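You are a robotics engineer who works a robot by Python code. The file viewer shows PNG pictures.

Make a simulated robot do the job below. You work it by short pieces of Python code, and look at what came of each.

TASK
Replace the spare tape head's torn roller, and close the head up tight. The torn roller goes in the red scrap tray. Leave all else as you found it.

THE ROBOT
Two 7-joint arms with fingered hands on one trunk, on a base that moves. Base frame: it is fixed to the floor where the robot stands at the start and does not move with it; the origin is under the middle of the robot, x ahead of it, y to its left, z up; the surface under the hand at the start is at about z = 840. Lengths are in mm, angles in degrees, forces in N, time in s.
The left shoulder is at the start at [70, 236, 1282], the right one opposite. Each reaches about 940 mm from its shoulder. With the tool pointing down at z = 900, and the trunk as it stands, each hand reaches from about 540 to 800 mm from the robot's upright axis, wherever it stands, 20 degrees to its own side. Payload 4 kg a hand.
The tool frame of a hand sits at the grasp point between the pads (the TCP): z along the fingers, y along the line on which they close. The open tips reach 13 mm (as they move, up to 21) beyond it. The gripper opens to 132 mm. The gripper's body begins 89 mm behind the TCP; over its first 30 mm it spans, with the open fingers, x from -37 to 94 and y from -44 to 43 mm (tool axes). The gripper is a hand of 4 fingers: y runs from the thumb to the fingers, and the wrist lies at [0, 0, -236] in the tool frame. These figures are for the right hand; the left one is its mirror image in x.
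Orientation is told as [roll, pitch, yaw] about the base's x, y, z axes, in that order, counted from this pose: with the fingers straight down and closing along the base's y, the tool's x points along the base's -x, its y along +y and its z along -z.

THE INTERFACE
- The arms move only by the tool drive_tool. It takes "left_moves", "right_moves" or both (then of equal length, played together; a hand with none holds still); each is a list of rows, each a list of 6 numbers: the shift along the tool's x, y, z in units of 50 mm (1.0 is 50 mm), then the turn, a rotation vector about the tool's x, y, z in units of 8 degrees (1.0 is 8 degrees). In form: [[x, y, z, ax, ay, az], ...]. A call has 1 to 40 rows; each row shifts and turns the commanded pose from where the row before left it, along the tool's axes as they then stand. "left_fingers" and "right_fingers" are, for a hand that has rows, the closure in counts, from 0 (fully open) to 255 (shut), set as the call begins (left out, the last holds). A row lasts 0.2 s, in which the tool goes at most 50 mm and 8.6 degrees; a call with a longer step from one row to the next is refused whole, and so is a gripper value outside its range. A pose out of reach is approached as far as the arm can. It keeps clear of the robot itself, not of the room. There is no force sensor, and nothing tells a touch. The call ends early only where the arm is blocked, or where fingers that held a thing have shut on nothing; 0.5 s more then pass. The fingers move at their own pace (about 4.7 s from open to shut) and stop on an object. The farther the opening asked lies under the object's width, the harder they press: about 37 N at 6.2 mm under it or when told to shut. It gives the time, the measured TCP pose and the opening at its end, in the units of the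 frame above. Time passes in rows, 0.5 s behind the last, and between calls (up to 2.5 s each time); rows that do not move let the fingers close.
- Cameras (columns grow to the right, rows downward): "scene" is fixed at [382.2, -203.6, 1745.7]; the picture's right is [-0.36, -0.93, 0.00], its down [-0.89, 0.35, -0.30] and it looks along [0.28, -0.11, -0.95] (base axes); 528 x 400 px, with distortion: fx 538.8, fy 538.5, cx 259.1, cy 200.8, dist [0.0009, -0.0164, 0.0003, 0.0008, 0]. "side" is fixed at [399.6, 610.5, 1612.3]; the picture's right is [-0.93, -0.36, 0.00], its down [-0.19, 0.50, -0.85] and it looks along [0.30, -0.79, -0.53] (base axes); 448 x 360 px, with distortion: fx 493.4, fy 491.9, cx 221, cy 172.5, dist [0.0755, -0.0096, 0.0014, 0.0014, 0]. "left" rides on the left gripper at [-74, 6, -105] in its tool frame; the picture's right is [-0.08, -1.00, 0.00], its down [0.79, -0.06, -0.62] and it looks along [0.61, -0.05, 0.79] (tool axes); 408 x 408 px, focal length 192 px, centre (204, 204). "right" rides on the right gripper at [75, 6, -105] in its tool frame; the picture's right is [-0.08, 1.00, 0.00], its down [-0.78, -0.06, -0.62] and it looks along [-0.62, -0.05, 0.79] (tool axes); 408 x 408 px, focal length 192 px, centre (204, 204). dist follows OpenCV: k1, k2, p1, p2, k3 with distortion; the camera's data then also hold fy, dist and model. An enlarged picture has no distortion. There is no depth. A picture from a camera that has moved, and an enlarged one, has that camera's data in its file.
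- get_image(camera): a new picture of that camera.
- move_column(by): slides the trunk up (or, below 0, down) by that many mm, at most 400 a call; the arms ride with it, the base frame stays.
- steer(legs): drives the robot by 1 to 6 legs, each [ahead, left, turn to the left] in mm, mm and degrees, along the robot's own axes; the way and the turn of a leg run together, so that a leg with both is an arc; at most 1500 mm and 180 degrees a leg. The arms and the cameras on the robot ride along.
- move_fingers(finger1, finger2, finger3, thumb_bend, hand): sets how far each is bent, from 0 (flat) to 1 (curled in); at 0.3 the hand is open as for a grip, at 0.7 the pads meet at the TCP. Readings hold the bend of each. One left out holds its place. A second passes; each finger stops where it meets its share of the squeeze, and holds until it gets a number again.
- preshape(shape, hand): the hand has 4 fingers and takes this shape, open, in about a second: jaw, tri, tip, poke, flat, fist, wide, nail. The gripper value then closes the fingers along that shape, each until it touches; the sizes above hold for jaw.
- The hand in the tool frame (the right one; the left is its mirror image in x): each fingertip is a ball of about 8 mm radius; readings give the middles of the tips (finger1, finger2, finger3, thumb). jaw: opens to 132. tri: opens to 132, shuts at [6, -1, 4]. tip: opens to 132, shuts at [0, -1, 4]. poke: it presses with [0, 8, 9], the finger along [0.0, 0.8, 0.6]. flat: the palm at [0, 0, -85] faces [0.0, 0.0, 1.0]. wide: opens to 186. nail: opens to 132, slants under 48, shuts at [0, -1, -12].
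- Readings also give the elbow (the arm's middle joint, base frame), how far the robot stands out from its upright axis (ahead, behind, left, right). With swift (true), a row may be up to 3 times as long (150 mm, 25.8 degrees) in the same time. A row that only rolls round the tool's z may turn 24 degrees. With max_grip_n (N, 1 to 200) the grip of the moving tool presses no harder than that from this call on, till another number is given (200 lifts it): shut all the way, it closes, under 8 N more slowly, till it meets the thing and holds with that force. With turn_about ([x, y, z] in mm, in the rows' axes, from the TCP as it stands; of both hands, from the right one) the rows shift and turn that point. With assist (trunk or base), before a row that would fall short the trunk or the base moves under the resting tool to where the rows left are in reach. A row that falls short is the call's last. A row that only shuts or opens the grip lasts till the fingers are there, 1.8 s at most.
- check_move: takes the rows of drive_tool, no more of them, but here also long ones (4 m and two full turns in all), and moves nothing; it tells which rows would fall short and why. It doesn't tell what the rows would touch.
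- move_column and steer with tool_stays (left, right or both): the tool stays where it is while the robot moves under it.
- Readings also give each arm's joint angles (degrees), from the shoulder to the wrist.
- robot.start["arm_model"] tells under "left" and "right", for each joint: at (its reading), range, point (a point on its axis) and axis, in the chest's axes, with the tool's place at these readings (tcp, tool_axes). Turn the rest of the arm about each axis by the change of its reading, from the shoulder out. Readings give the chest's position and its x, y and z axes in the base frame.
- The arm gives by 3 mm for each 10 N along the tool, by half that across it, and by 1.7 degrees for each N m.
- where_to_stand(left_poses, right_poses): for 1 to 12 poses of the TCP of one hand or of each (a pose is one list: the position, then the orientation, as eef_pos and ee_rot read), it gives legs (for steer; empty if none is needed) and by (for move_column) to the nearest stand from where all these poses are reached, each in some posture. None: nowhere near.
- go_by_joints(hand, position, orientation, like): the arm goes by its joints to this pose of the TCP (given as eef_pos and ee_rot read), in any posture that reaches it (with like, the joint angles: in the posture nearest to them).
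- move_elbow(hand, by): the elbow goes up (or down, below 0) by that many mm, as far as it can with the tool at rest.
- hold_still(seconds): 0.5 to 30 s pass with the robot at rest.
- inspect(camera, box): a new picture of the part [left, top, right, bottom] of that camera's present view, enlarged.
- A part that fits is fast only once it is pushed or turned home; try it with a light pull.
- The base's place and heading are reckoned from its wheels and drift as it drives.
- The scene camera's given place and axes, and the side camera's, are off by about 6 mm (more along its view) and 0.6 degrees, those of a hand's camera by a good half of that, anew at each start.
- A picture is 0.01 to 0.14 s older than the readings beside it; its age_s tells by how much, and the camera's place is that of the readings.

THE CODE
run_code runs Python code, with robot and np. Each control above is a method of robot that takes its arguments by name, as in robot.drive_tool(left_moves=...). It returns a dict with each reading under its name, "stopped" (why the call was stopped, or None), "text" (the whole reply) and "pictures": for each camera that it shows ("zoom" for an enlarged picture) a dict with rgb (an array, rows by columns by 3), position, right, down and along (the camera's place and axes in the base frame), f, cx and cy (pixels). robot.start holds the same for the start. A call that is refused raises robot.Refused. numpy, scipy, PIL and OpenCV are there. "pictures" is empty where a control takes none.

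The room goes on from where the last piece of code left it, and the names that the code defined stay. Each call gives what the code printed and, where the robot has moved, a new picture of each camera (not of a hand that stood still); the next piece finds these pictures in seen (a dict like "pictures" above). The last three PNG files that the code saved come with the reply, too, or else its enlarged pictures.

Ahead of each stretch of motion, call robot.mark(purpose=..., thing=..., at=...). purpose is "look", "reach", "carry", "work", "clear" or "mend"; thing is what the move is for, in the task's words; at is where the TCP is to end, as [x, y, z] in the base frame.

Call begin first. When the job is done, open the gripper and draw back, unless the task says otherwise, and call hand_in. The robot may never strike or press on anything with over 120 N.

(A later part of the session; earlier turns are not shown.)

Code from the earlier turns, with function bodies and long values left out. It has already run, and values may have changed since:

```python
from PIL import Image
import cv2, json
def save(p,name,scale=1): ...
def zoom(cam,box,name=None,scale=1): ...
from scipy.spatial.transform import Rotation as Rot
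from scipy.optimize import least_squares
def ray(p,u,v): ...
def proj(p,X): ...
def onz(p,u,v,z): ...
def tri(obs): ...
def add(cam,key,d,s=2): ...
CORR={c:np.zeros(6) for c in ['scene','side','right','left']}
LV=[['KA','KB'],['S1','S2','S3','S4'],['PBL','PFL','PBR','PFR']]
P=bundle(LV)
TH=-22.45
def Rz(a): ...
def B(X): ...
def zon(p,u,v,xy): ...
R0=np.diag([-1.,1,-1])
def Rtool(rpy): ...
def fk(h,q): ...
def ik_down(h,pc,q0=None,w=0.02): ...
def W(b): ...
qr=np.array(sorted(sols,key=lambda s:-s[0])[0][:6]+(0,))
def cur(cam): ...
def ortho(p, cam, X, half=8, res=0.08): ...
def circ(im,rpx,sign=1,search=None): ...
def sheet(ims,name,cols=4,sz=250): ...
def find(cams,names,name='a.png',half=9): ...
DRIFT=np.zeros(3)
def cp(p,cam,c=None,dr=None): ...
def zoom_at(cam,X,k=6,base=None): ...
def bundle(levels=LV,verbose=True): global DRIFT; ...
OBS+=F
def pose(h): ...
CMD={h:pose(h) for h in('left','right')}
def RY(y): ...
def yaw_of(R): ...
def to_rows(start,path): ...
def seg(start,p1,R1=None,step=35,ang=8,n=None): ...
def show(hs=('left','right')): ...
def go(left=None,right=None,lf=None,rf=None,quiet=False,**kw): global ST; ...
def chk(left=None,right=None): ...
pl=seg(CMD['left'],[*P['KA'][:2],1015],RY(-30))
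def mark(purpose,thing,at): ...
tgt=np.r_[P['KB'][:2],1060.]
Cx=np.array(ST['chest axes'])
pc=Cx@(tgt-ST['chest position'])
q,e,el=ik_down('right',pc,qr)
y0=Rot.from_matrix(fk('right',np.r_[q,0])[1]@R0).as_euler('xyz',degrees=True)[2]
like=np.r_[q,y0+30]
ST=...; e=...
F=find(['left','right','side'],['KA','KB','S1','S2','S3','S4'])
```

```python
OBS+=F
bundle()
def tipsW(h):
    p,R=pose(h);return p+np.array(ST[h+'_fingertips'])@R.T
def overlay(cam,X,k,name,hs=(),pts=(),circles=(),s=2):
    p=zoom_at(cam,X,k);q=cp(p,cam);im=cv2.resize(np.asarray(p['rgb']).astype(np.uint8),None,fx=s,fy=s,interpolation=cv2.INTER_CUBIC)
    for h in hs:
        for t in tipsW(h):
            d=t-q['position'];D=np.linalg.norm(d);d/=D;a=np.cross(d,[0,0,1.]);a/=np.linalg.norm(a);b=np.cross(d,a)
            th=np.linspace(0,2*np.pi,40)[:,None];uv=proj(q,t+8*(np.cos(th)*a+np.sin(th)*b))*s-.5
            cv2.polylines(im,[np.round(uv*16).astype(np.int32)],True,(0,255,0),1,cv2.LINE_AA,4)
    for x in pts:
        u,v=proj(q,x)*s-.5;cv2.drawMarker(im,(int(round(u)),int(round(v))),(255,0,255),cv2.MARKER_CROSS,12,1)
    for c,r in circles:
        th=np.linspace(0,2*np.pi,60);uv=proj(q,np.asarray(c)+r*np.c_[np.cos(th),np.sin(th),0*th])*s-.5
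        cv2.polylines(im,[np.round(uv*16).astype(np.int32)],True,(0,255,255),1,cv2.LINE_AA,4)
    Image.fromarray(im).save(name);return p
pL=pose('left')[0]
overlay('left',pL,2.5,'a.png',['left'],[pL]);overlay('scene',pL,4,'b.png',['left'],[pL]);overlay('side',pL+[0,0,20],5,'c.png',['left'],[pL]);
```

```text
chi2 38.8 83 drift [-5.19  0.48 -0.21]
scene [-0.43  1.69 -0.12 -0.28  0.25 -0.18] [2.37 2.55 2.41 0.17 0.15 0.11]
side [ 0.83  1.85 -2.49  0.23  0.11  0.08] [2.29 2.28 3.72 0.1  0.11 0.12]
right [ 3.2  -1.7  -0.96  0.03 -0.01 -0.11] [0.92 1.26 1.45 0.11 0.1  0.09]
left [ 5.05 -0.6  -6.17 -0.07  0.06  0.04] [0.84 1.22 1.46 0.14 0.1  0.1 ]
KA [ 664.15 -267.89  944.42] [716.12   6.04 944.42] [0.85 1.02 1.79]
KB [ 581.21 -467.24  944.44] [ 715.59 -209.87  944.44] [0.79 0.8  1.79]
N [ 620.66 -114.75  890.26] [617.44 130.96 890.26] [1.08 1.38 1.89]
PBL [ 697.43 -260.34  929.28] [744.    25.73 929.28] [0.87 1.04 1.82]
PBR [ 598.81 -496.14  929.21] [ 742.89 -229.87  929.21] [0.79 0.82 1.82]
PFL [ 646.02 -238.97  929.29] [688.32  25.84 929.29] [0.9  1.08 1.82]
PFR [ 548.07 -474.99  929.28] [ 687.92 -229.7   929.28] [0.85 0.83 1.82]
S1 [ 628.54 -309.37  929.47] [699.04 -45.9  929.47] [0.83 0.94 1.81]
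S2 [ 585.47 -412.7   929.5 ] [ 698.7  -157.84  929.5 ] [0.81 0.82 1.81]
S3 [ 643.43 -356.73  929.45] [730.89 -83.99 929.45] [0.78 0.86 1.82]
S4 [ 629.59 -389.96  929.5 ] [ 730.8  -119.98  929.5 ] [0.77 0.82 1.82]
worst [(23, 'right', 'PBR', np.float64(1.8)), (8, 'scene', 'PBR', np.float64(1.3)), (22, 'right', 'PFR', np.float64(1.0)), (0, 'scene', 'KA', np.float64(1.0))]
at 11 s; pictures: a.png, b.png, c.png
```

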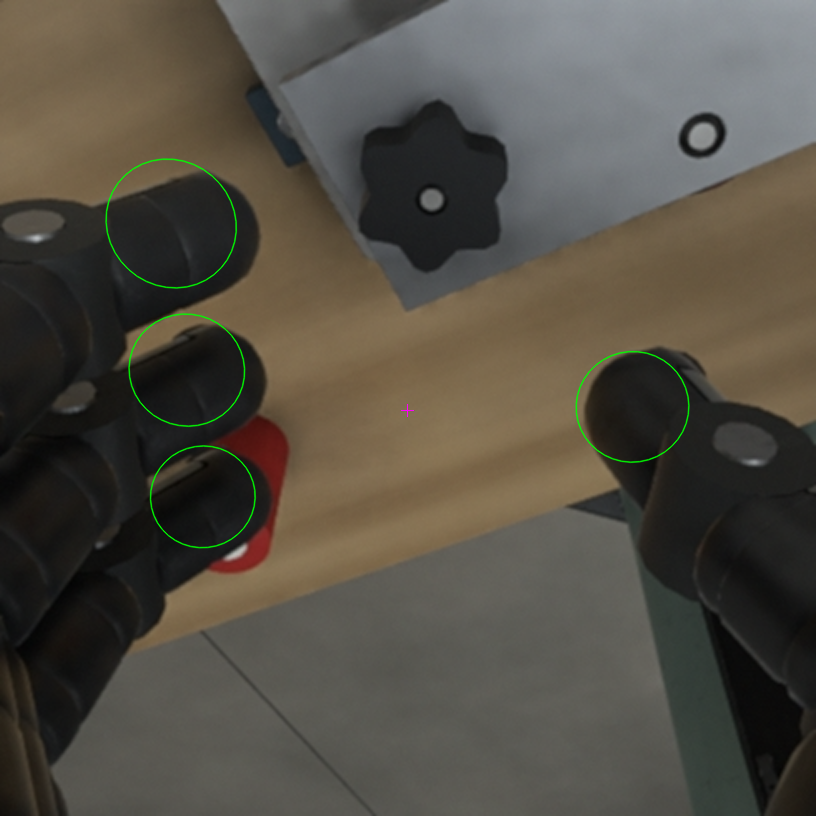

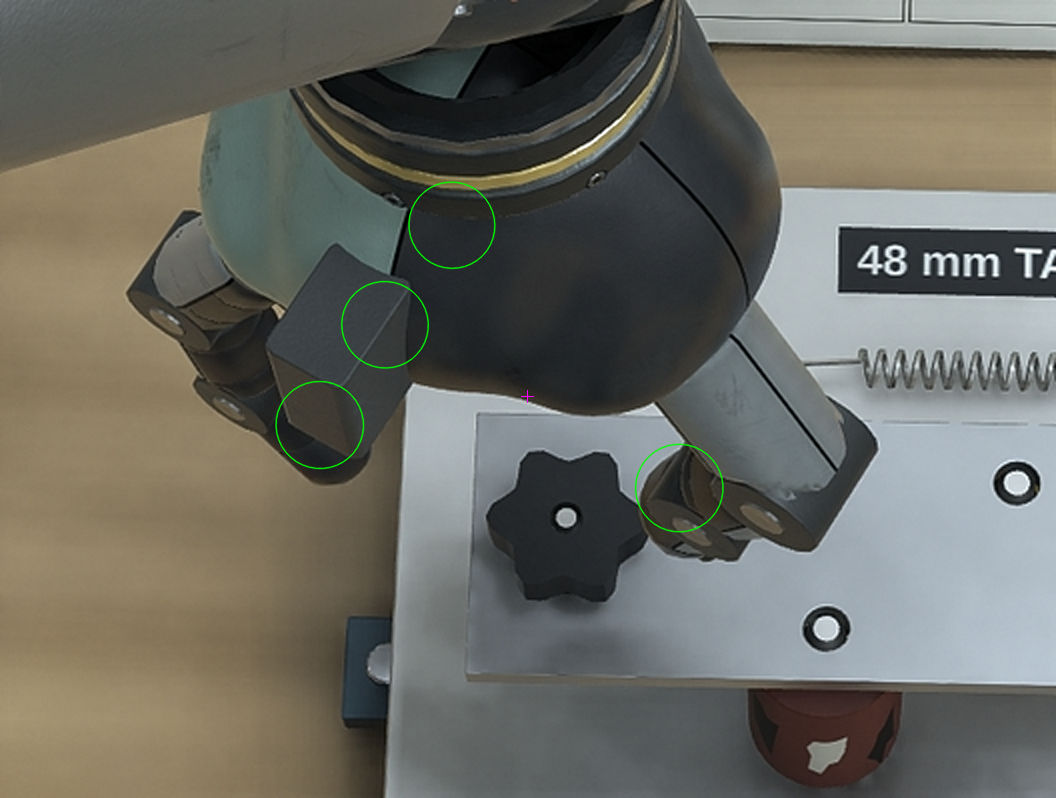

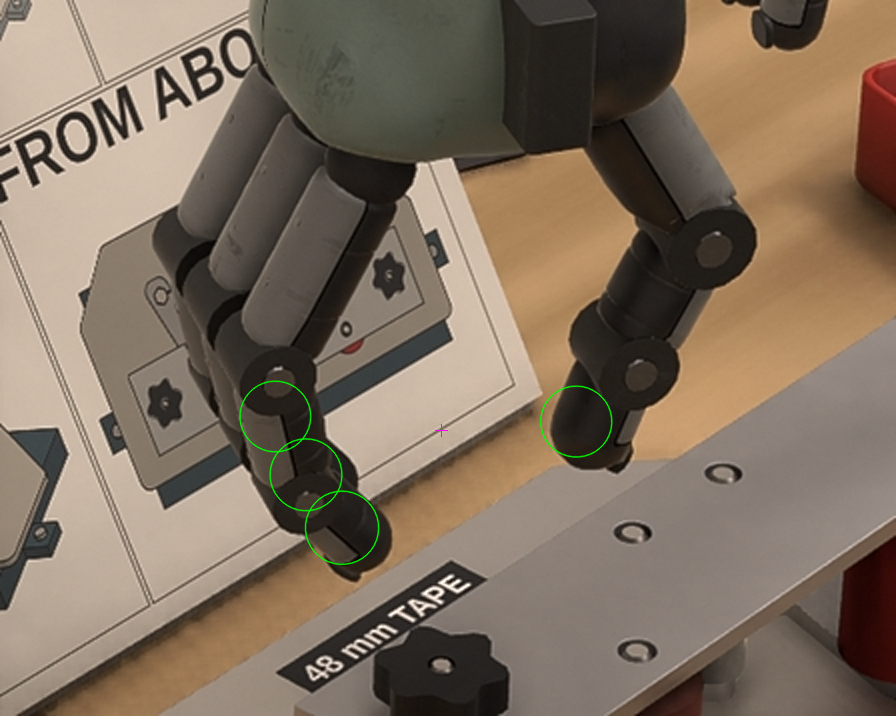

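```python
mark('reach','knobs of the tape head',[*P['KB'][:2],972])
pl=seg(CMD['left'],np.r_[P['KA'][:2],972]-RY(-30)@[1.5,-1.5,0],RY(-30),n=12)
pr=seg(CMD['right'],[*P['KB'][:2],972],RY(-90),n=12)
go(left=pl,right=pr,lf=170,rf=170)
F=find(['left','right'],['KA','KB','S1','S2','S3','S4'])
```

```text
t 13.7 stopped None
left B [718.08   6.4  971.3 ] rp [0.0, 0.1] yaw -29.9 err [-0.09 -0.19 -0.7 ] 0.1 gap 44.2 
   tips [[-22.3, 30.9, 4.9], [0.3, 30.4, 4.9], [22.6, 30.2, 5.4], [0.3, -33.0, 4.1]] q [109.1, 5.5, -120.3, 81.4, -64.6, 22.7, -134.0]
right B [ 714.58 -209.82  972.1 ] rp [-0.2, 0.0] yaw -89.9 err [-1.01  0.05  0.1 ] 0.1 gap 44.1 
   tips [[23.2, 30.5, 4.5], [0.2, 29.8, 5.0], [-22.8, 30.0, 4.8], [-0.2, -32.5, 3.3]] q [108.3, 30.8, -117.7, 92.5, -71.2, 14.8, 150.5]
0 left KA off [0.15 0.57] 48
1 left S1 off [0.27 0.81] 79
2 left S3 off [0.09 1.05] 86
3 left S4 off [0.09 1.23] 69
4 right KB off [ 1.11 -0.51] 168
5 right S2 off [ 1.17 -0.27] 83
6 right S4 off [ 1.41 -0.21] 161
at 14 s; pictures: scene, right, left, side, a.png
```

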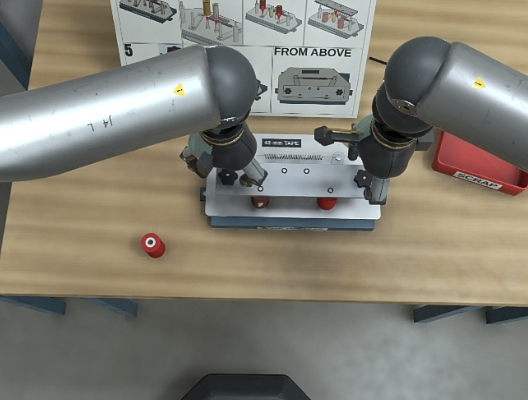

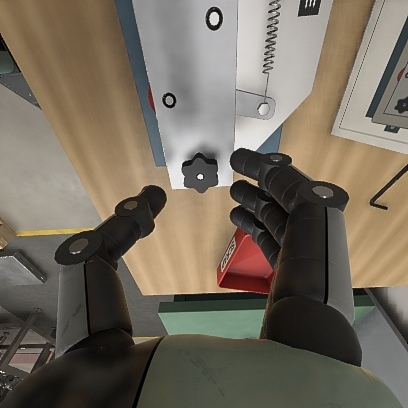

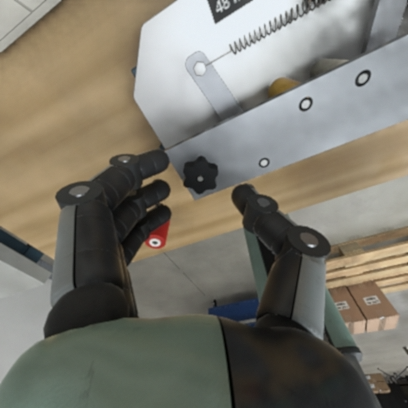

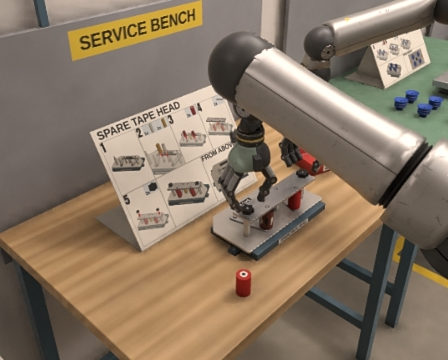

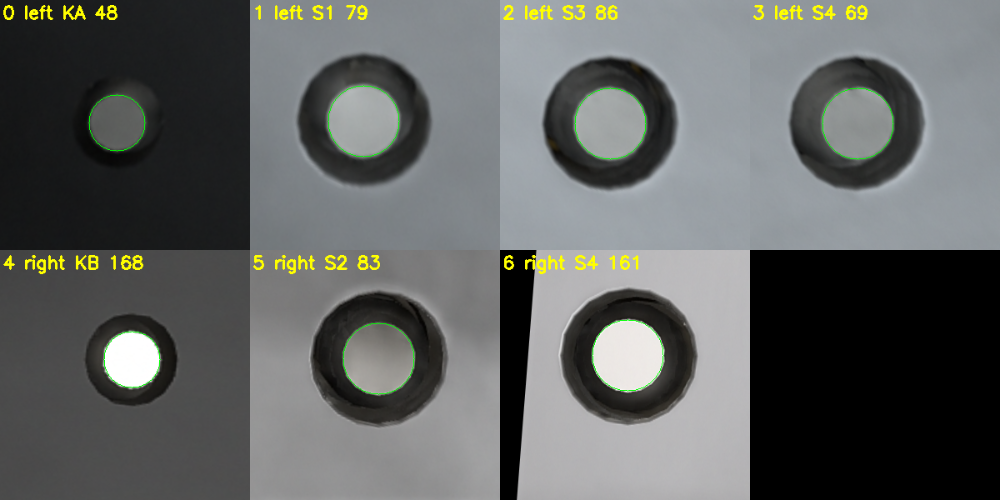

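```python
OBS+=F
import inspect as _i
SV=np.array([.45,.45,.45,.08,.08,.08])
def bundle(levels=LV,verbose=True,prior=None):
    global DRIFT
    cams=list(CORR); names=sorted({o[2] for o in OBS})
    lv={n for L in levels for n in L}
    names=[n for n in names if sum(o[2]==n for o in OBS)>1 or n in lv]
    X0=[P[n] if n in P else tri([(cp(o[1],o[0]),o[3],o[4]) for o in OBS if o[2]==n])[0] for n in names]
    keys=[(o[0],)+tuple(np.round(o[1]['position'],1)) for o in OBS]
    views=sorted({k for k in keys if k[0] in('left','right')});nv=len(views);k0=27+6*nv
    def res(x):
        C={c:x[6*i:6*i+6] for i,c in enumerate(cams)};V=dict(zip(views,x[27:k0].reshape(-1,6)));Q=dict(zip(names,x[k0:].reshape(-1,3)));r=[]
        for (cam,p,n,u,v),k in zip(OBS,keys):
            if n not in Q: r+=[0,0];continue
            q=cp(p,cam,C[cam]+V.get(k,0),x[24:27]);d=np.linalg.norm(Q[n]-q['position'])
            r+=list((proj(q,Q[n])-[u,v])*d/q['f']/0.12)
        for c in cams: r+=list(C[c]/(np.array([3.5,3.5,6,.35,.35,.35])*(1 if c in('scene','side') else .55)))
        r+=list(x[24:27]/[6,6,.6]);r+=list((x[27:k0].reshape(-1,6)/SV).ravel())
        for L in levels:
            z=np.array([Q[n][2] for n in L]);r+=list((z-z.mean())/0.05)
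        if prior: r+=list(prior(C,Q))
        return np.array(r)
    s=least_squares(res,np.r_[np.concatenate([CORR[c] for c in cams]),DRIFT,np.zeros(6*nv),np.ravel(X0)],max_nfev=8)
    for i,c in enumerate(cams): CORR[c]=s.x[6*i:6*i+6]
    DRIFT=s.x[24:27];P.update(zip(names,s.x[k0:].reshape(-1,3)))
    sd=np.sqrt(np.diag(np.linalg.inv(s.jac.T@s.jac)))
    if verbose:
        print('chi2',round(2*s.cost,1),len(s.fun)-len(s.x),'drift',DRIFT,'views',nv)
        for i,c in enumerate(cams): print(c,CORR[c],sd[6*i:6*i+6])
        for i,n in enumerate(names):
            if n[0]!='P': print(n,P[n],B(P[n]),sd[k0+3*i:k0+3+3*i])
        e=np.hypot(*s.fun[:2*len(OBS)].reshape(-1,2).T);print('worst',[(int(i),OBS[i][0],OBS[i][2],round(float(e[i]),1)) for i in np.argsort(-e)[:4]])
        if verbose>1:
            for k,v in zip(views,s.x[27:k0].reshape(-1,6)): print(k[0],np.array(k[1:]),v)
bundle(verbose=2)
pL=pose('left')[0];pR=pose('right')[0]
overlay('left',pL,2.5,'a.png',['left'],[pL]);overlay('right',pR,2.5,'b.png',['right'],[pR]);overlay('side',(pL+pR)/2,3.5,'c.png',['left','right'],[pL,pR]);
```

```text
chi2 51.5 97 drift [-5.49  0.74 -0.23] views 7
scene [-0.45  1.11 -0.8  -0.28  0.27 -0.18] [2.18 2.4  2.34 0.16 0.14 0.11]
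side [ 0.78  1.56 -3.6   0.23  0.09  0.1 ] [2.25 2.07 3.53 0.09 0.1  0.11]
right [ 2.47 -1.74 -0.7  -0.04  0.03 -0.12] [0.68 1.14 1.36 0.11 0.1  0.09]
left [ 5.14 -1.17 -6.83 -0.13  0.1   0.08] [0.76 1.14 1.4  0.13 0.09 0.1 ]
KA [ 664.49 -268.27  944.31] [716.58   5.82 944.31] [0.69 0.88 1.73]
KB [ 581.36 -467.82  944.33] [ 715.95 -210.36  944.33] [0.54 0.58 1.73]
N [ 620.98 -114.91  890.03] [617.8  130.94 890.03] [0.91 1.24 1.8 ]
S1 [ 628.8  -309.77  929.32] [699.44 -46.17 929.32] [0.64 0.78 1.75]
S2 [ 585.65 -413.2   929.34] [ 699.05 -158.24  929.34] [0.56 0.61 1.75]
S3 [ 643.7  -357.18  929.32] [731.31 -84.29 929.32] [0.59 0.69 1.75]
S4 [ 629.85 -390.44  929.35] [ 731.21 -120.33  929.35] [0.57 0.64 1.75]
worst [(23, 'right', 'PBR', 2.2), (8, 'scene', 'PBR', 1.7), (22, 'right', 'PFR', 1.2), (12, 'side', 'S1', 1.0)]
left [ 623.7 -325.1 1131. ] [ 0.06  0.17 -0.13 -0.03  0.01  0.04]
left [ 714.9 -319.  1116. ] [-0.06 -0.24  0.52 -0.01 -0.03 -0.04]
left [ 716.8 -322.4 1074.3] [ 0.29  0.01 -0.52  0.02  0.04  0.02]
right [ 292.3 -653.4 1182.6] [-0.02 -0.1   0.01  0.02 -0.01 -0.02]
right [ 374.8 -477.3 1183.9] [-0.03 -0.03  0.06 -0.03 -0.04 -0.02]
right [ 539.1 -404.2 1163.8] [ 0.37  0.23 -0.19 -0.01  0.04  0.06]
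right [ 615.5 -402.2 1076. ] [-0.18 -0.19  0.1   0.01  0.01 -0.05]
at 14 s; pictures: a.png, b.png, c.png
```

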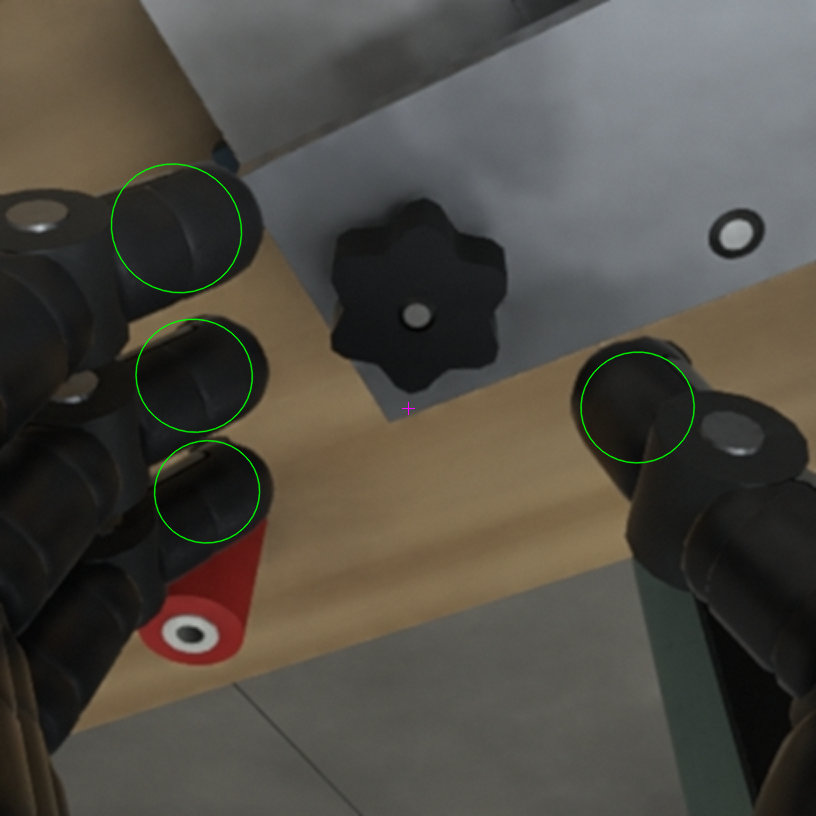

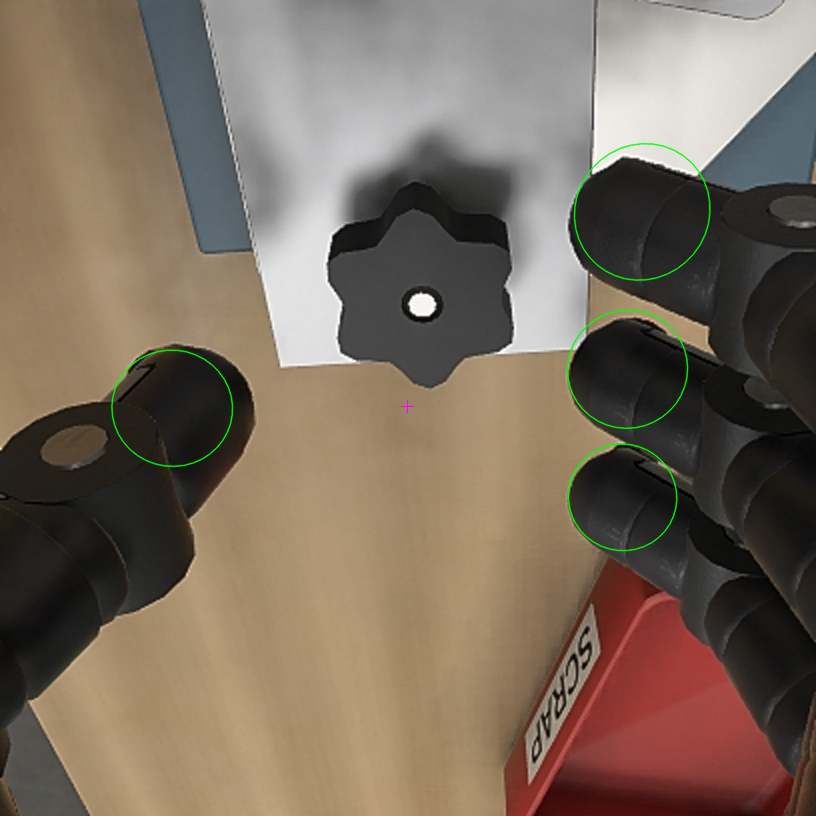

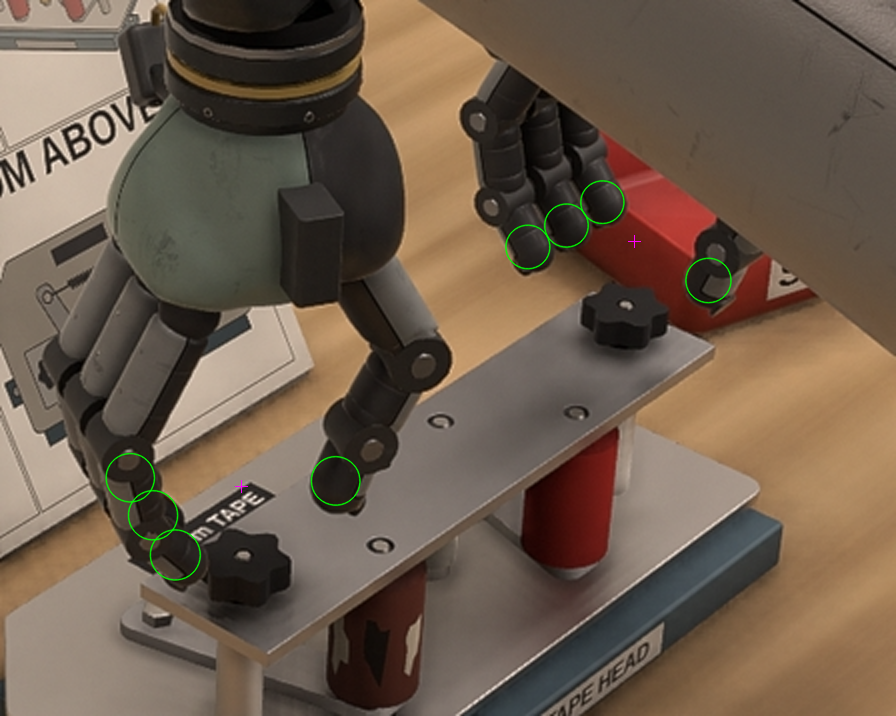

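```python
GA=np.r_[P['KA'][:2],946.]+RY(-30)@[0,.5,0];GB=np.r_[P['KB'][:2],946.]+RY(-90)@[0,-.3,0]
mark('reach','knobs of the tape head',GB)
go(left=seg(CMD['left'],GA,n=3),right=seg(CMD['right'],GB,n=3))
go(left=[CMD['left']],right=[CMD['right']],lf=225,rf=225)
def near(k=3):
    pL=pose('left')[0];pR=pose('right')[0]
    overlay('left',pL,k,'a.png',[],[P['KA']]);overlay('right',pR,k,'b.png',[],[P['KB']]);overlay('side',(pL+pR)/2,4,'c.png',[],[P['KA'],P['KB']]);
near()
```

```text
t 14.8 stopped None
left B [716.86   6.98 945.2 ] rp [-0.1, 0.0] yaw -29.9 err [ 0.04  0.73 -0.8 ] 0.1 gap 44.2 
   tips [[-22.3, 30.9, 4.9], [0.3, 30.4, 4.9], [22.6, 30.2, 5.4], [-0.7, -31.0, 3.2]] q [106.5, 5.2, -121.3, 80.9, -62.9, 20.5, -133.8]
right B [ 713.29 -210.35  947.9 ] rp [0.0, 0.1] yaw -89.7 err [-2.36  0.01  1.9 ] 0.2 gap 44.0 
   tips [[23.2, 30.5, 4.5], [0.2, 29.8, 5.0], [-22.8, 30.0, 4.8], [-0.2, -32.5, 3.3]] q [106.4, 30.3, -119.5, 92.1, -68.5, 13.2, 150.6]
t 16.1 stopped None
left B [717.95   5.92 944.4 ] rp [0.6, -0.4] yaw -30.1 err [ 1.13 -0.33 -1.6 ] -0.1 gap 27.2 
   tips [[-23.0, 24.8, 6.4], [0.4, 23.1, 4.3], [22.8, 4.2, -0.9], [-0.6, -18.6, 0.8]] q [106.5, 4.8, -121.3, 80.9, -62.8, 19.9, -133.5]
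right B [ 712.58 -211.51  946.  ] rp [-0.1, 0.1] yaw -89.7 err [-3.07 -1.15  0.  ] 0.2 gap 23.1 
   tips [[23.6, 10.2, 1.9], [-0.5, 23.2, 5.4], [-23.2, 8.2, 1.1], [-0.2, -18.2, 2.0]] q [106.3, 30.4, -119.5, 92.5, -68.4, 13.0, 150.8]
at 16 s; pictures: scene, right, left, side, a.png, b.png, c.png
```

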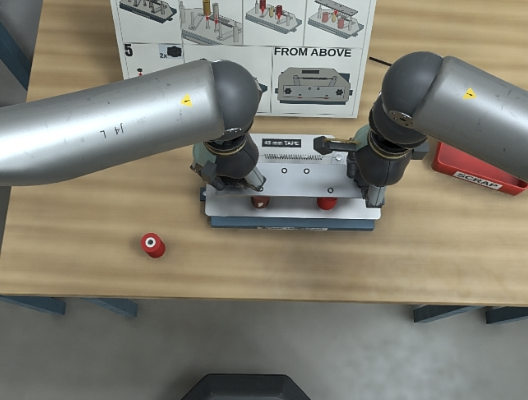

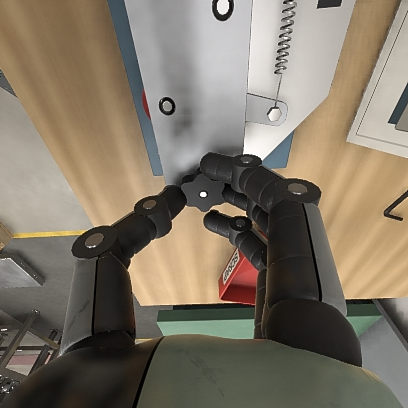

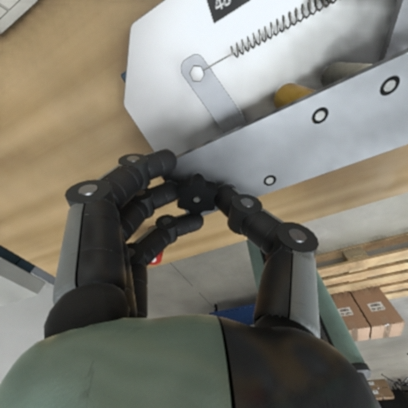

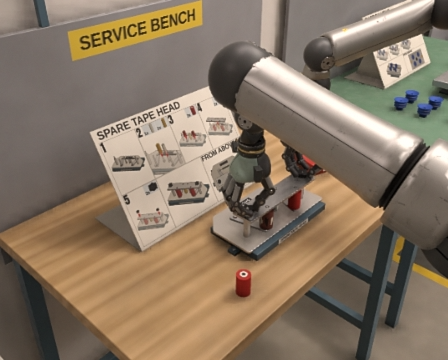

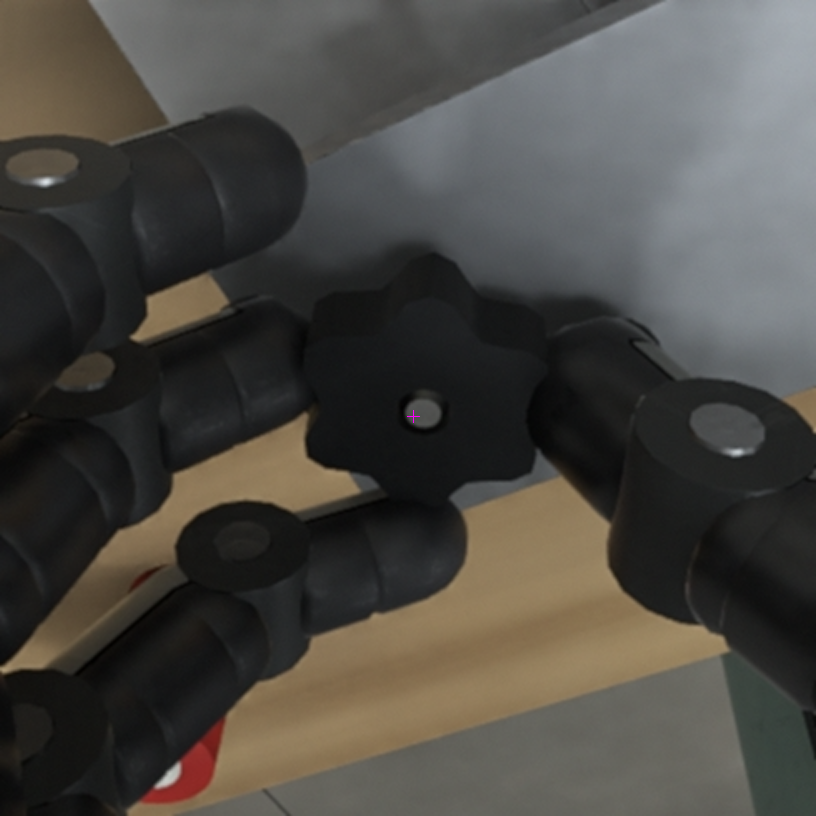

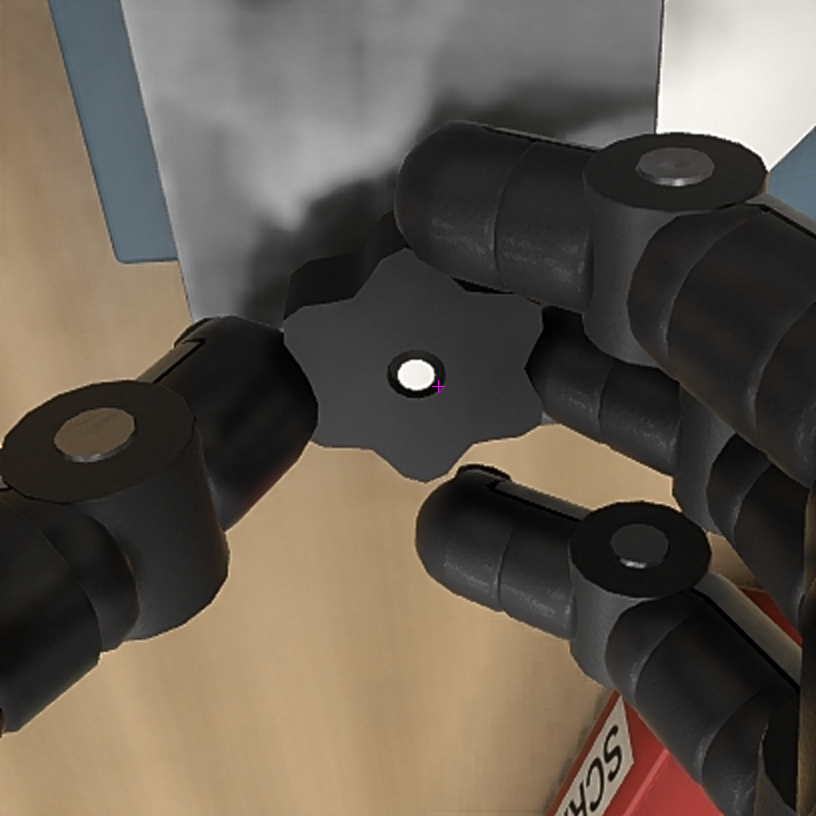

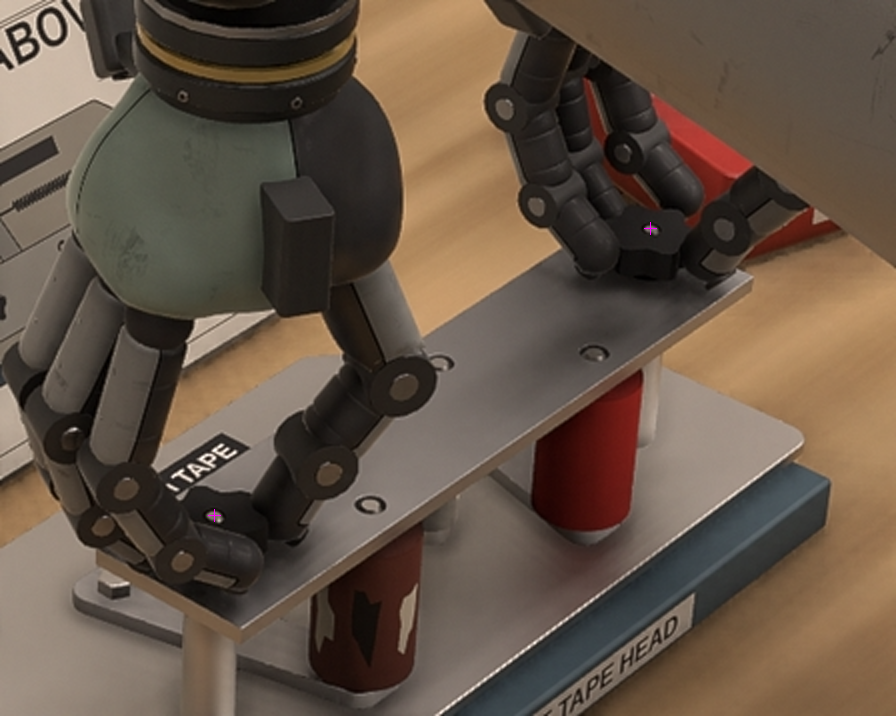

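```python
print(ST['text'])
GA2=GA+[0,0,2.5]
mark('mend','left knob of the tape head',GA2)
go(left=[CMD['left'],CMD['left'],(GA2,RY(-30))],lf=185)
go(left=[CMD['left']],lf=225)
show()
near()
```

```text
time: 16.1
left_eef_pos: [665.8, -268.7, 944.4]
left_ee_rot: [0.6, -0.4, -52.5]
left_finger_gap: 27.2
left_shape: jaw
left_bend: [0.6, 0.61, 0.73, 0.62]
left_fingertips: [[-23.0, 24.8, 6.4], [0.4, 23.1, 4.3], [22.8, 4.2, -0.9], [-0.6, -18.6, 0.8]]
left_joint angles: [106.5, 4.8, -121.3, 80.9, -62.8, 19.9, -133.5]
left_elbow: [596.9, -4.3, 1363.6]
right_eef_pos: [577.8, -467.6, 946.0]
right_ee_rot: [-0.1, 0.1, -112.2]
right_finger_gap: 23.1
right_shape: jaw
right_bend: [0.7, 0.61, 0.71, 0.63]
right_fingertips: [[23.6, 10.2, 1.9], [-0.5, 23.2, 5.4], [-23.2, 8.2, 1.1], [-0.2, -18.2, 2.0]]
right_joint angles: [106.3, 30.4, -119.5, 92.5, -68.4, 13.0, 150.8]
right_elbow: [326.3, -568.4, 1353.3]
left joints allow a turn about the tool's z of: [50.0, -310.0]
right joints allow a turn about the tool's z of: [20.0, -330.0]
trunk travel left (down, up): [-761.0, 179.0]
robot x, y, heading: [132.8, -68.8, -22.4]
stands out: [668.0, 288.0, 313.0, 472.0]
chest position: [132.0, -73.5, 1281.2]
chest axes: [[0.9244, -0.3814, -0.0045], [0.3814, 0.9244, 0.0015], [0.0036, -0.0031, 1.0]]
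t 18.0 stopped None
left B [716.48   6.07 946.9 ] rp [0.1, 0.0] yaw -29.8 err [-0.34 -0.18 -1.6 ] 0.2 gap 35.1 
   tips [[-23.4, 26.9, 5.9], [0.0, 25.6, 4.5], [22.4, 23.1, 4.6], [-0.4, -26.0, 2.7]] q [106.7, 5.1, -121.3, 80.8, -63.0, 20.7, -133.9]
t 19.3 stopped None
left B [714.13   3.91 946.5 ] rp [0.1, 0.2] yaw -30.2 err [-2.7  -2.34 -2.  ] -0.2 gap 18.5 
   tips [[-23.2, 1.1, -1.6], [0.2, 25.2, 6.2], [23.0, -0.4, -1.9], [-0.4, -14.5, 1.0]] q [106.6, 4.8, -121.2, 80.9, -63.0, 20.7, -133.7]
t 19.3 stopped None
left B [714.13   3.91 946.5 ] rp [0.1, 0.2] yaw -30.2 err [-2.7  -2.34 -2.  ] -0.2 gap 18.5 
   tips [[-23.2, 1.1, -1.6], [0.2, 25.2, 6.2], [23.0, -0.4, -1.9], [-0.4, -14.5, 1.0]] q [106.6, 4.8, -121.2, 80.9, -63.0, 20.7, -133.7]
right B [ 713.18 -211.15  947.  ] rp [0.0, 0.1] yaw -89.7 err [-2.46 -0.79  1.  ] 0.2 gap 19.2 
   tips [[23.0, 9.4, 2.4], [-0.3, 22.5, 6.2], [-23.1, 5.2, 0.9], [-0.2, -18.2, 2.0]] q [106.3, 30.3, -119.5, 92.3, -68.4, 13.1, 150.7]
at 19 s; pictures: scene, right, left, side, a.png, b.png, c.png
```

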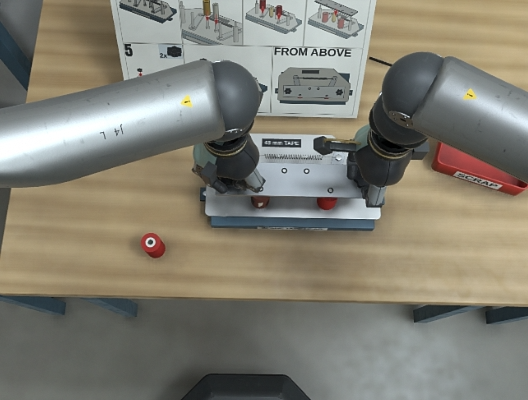

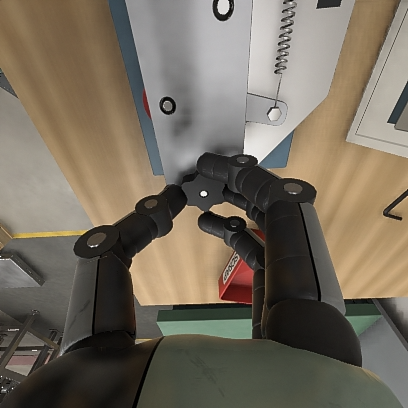

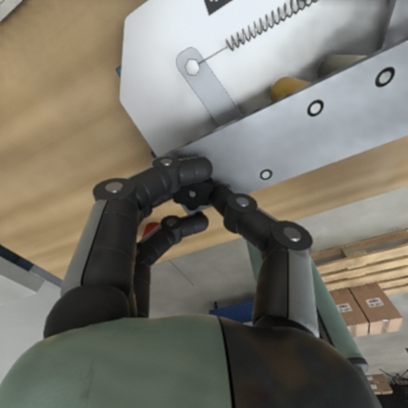

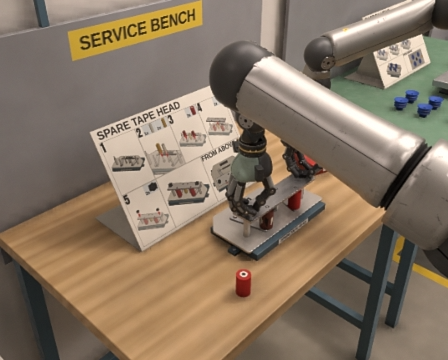

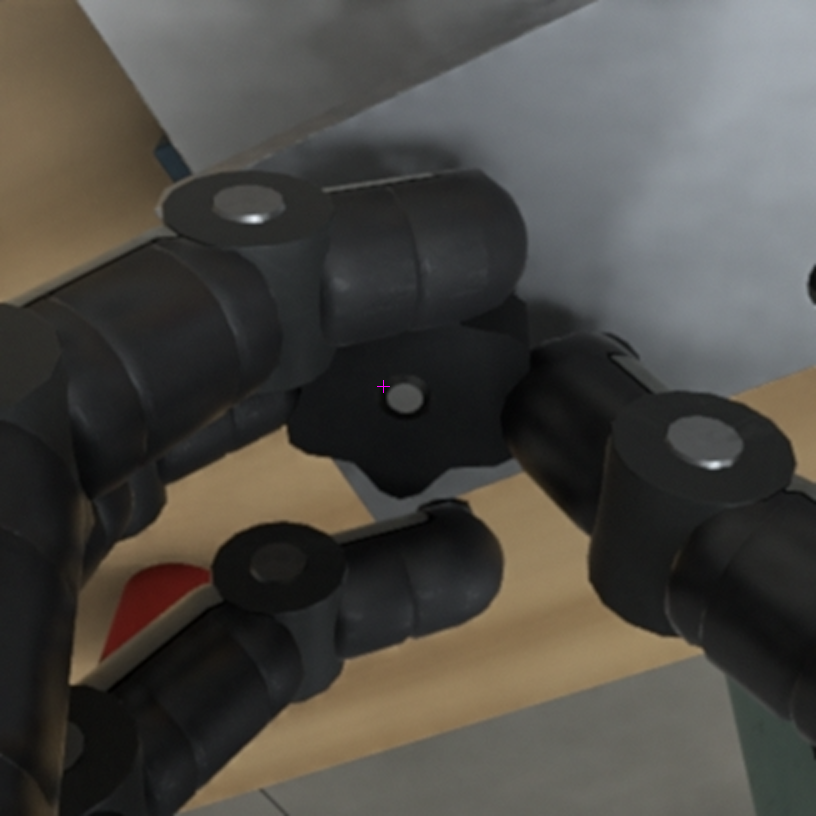

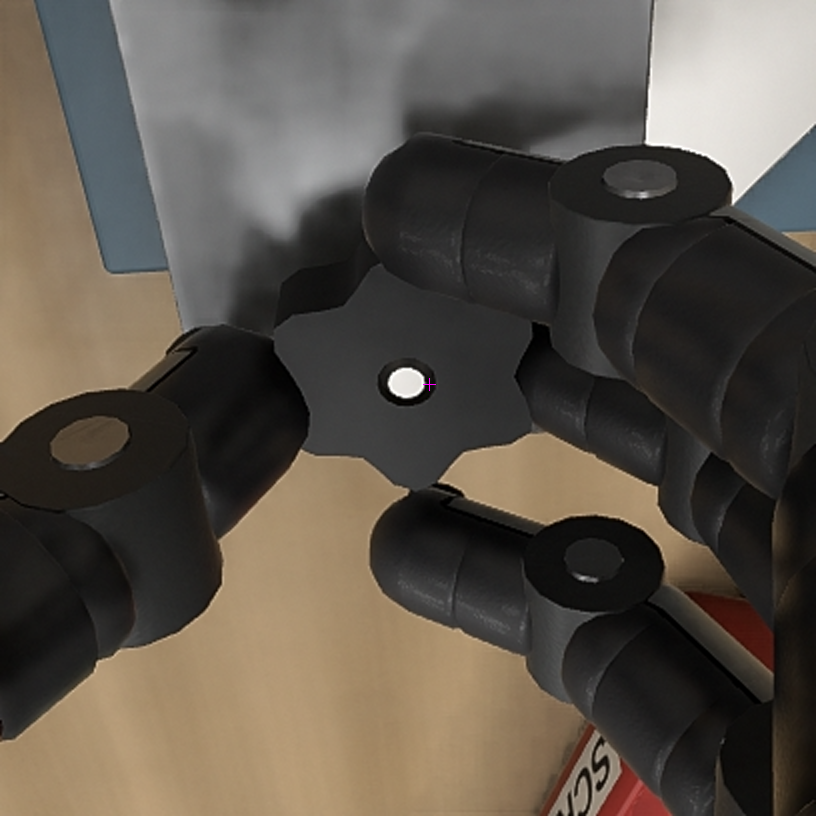

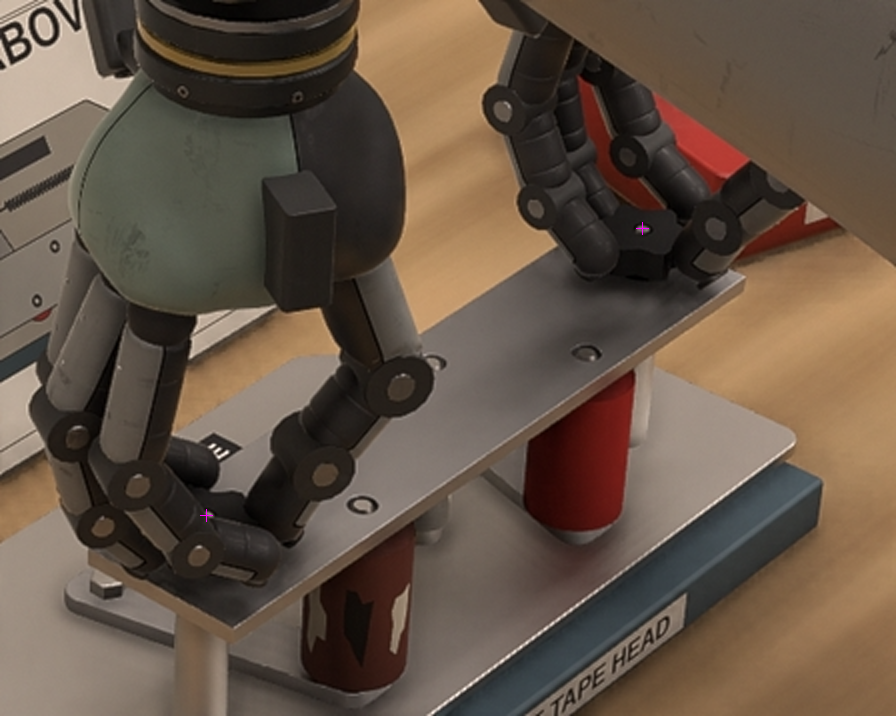

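```python
def camtool(h):
    p=robot.start['pictures'][h];R=Rtool(robot.start[h+'_ee_rot']);t=np.array(robot.start[h+'_eef_pos'])
    return R.T@(p['position']-t),R.T@np.stack([p['right'],p['down'],p['along']],1)
CT={h:camtool(h) for h in('left','right')};print(CT)
def tcp_of(p,h):
    M=np.stack([p['right'],p['down'],p['along']],1);R=M@CT[h][1].T;U,_,Vt=np.linalg.svd(R);R=U@Vt
    return p['position']-R@CT[h][0],R
for h in('left','right'):
    for i in range(2):
        r=robot.get_image(camera=h);p=r['pictures'][h];t,R=tcp_of(p,h);print(h,B(t),B(t-CMD[h][0]),Rot.from_matrix(R@R0).as_euler('xyz',degrees=True),r['text'][:200])
for o in OBS:
    if o[0] in('left','right') and o[2] in('KA','KB'): print(o[0],B(tcp_of(o[1],o[0])[0]))
F=find(['left','right'],['KA','KB','S1','S2','S3','S4'])
```

```text
{'left': (array([ -72.82,    5.92, -105.04]), array([[-0.08,  0.79,  0.61],
       [-1.  , -0.06, -0.04],
       [ 0.  , -0.62,  0.79]])), 'right': (array([  73.69,    5.53, -105.1 ]), array([[-0.08, -0.79, -0.61],
       [ 1.  , -0.06, -0.05],
       [-0.  , -0.62,  0.79]]))}
left [712.77   1.09 945.8 ] [-4.06 -5.16 -2.7 ] [ -0.11   0.25 -52.74] taken
left [712.77   1.09 945.8 ] [-4.06 -5.16 -2.7 ] [ -0.11   0.25 -52.74] taken
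right [ 710.95 -211.19  945.87] [-4.7  -0.83 -0.13] [  -0.22    0.04 -112.27] taken
right [ 710.95 -211.19  945.87] [-4.7  -0.83 -0.13] [  -0.22    0.04 -112.27] taken
right [ 598.84 -274.85 1078.8 ]
right [ 593.31 -497.53 1077.45]
left [ 627.28  -68.44 1026.31]
left [ 627.28  -68.44 1026.31]
left [ 716.3     9.15 1011.  ]
right [ 714.   -208.79 1058.69]
left [719.08   6.89 969.53]
right [ 716.46 -210.46  970.99]
0 left KA off [-2.61 -1.47] 46
1 left S1 off [-2.73 -1.59] 73
2 left S3 off [-2.73 -1.77] 88
3 left S4 off [-2.79 -1.89] 66
4 right KB off [-2.61  0.33] 163
5 right S2 off [-2.55  0.45] 63
6 right S4 off [-2.37  0.39] 129
at 19 s; pictures: a.png
```

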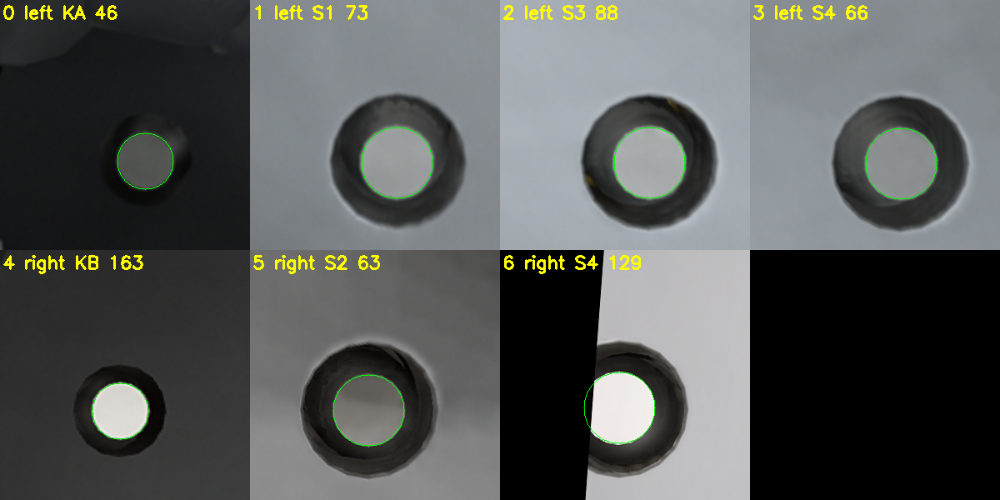

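```python
YAW=dict(left=-30.,right=-90.)
def turn(h,degs,dz=0):
    p=CMD[h][0];c=np.cumsum(degs);return [(p+[0,0,dz*a/c[-1]],Rz(a)@CMD[h][1]) for a in c]
mark('work','knobs of the tape head',GB)
d=[6,10,14,15,15]
go(left=turn('left',d),right=turn('right',d))
near()
```

```text
t 20.8 stopped None
left B [717.76   4.54 946.5 ] rp [-0.1, 0.0] yaw 29.8 err [ 0.94 -1.71 -2.  ] -0.2 gap 18.1 
   tips [[-23.3, 9.6, 3.5], [0.8, 22.7, 6.4], [22.3, 9.1, 3.0], [-0.2, -18.8, 3.0]] q [101.6, 7.2, -112.7, 78.8, -71.0, 15.2, -78.4]
right B [ 718.26 -212.95  946.8 ] rp [0.0, -0.1] yaw -30.3 err [ 2.61 -2.59  0.8 ] -0.3 gap 18.3 
   tips [[23.0, 9.4, 2.4], [-0.3, 22.5, 6.2], [-22.8, 6.4, 1.4], [0.2, -17.4, 3.3]] q [109.7, 28.8, -125.1, 93.0, -63.8, 15.4, 93.1]
at 21 s; pictures: scene, right, left, side, a.png, b.png, c.png
```

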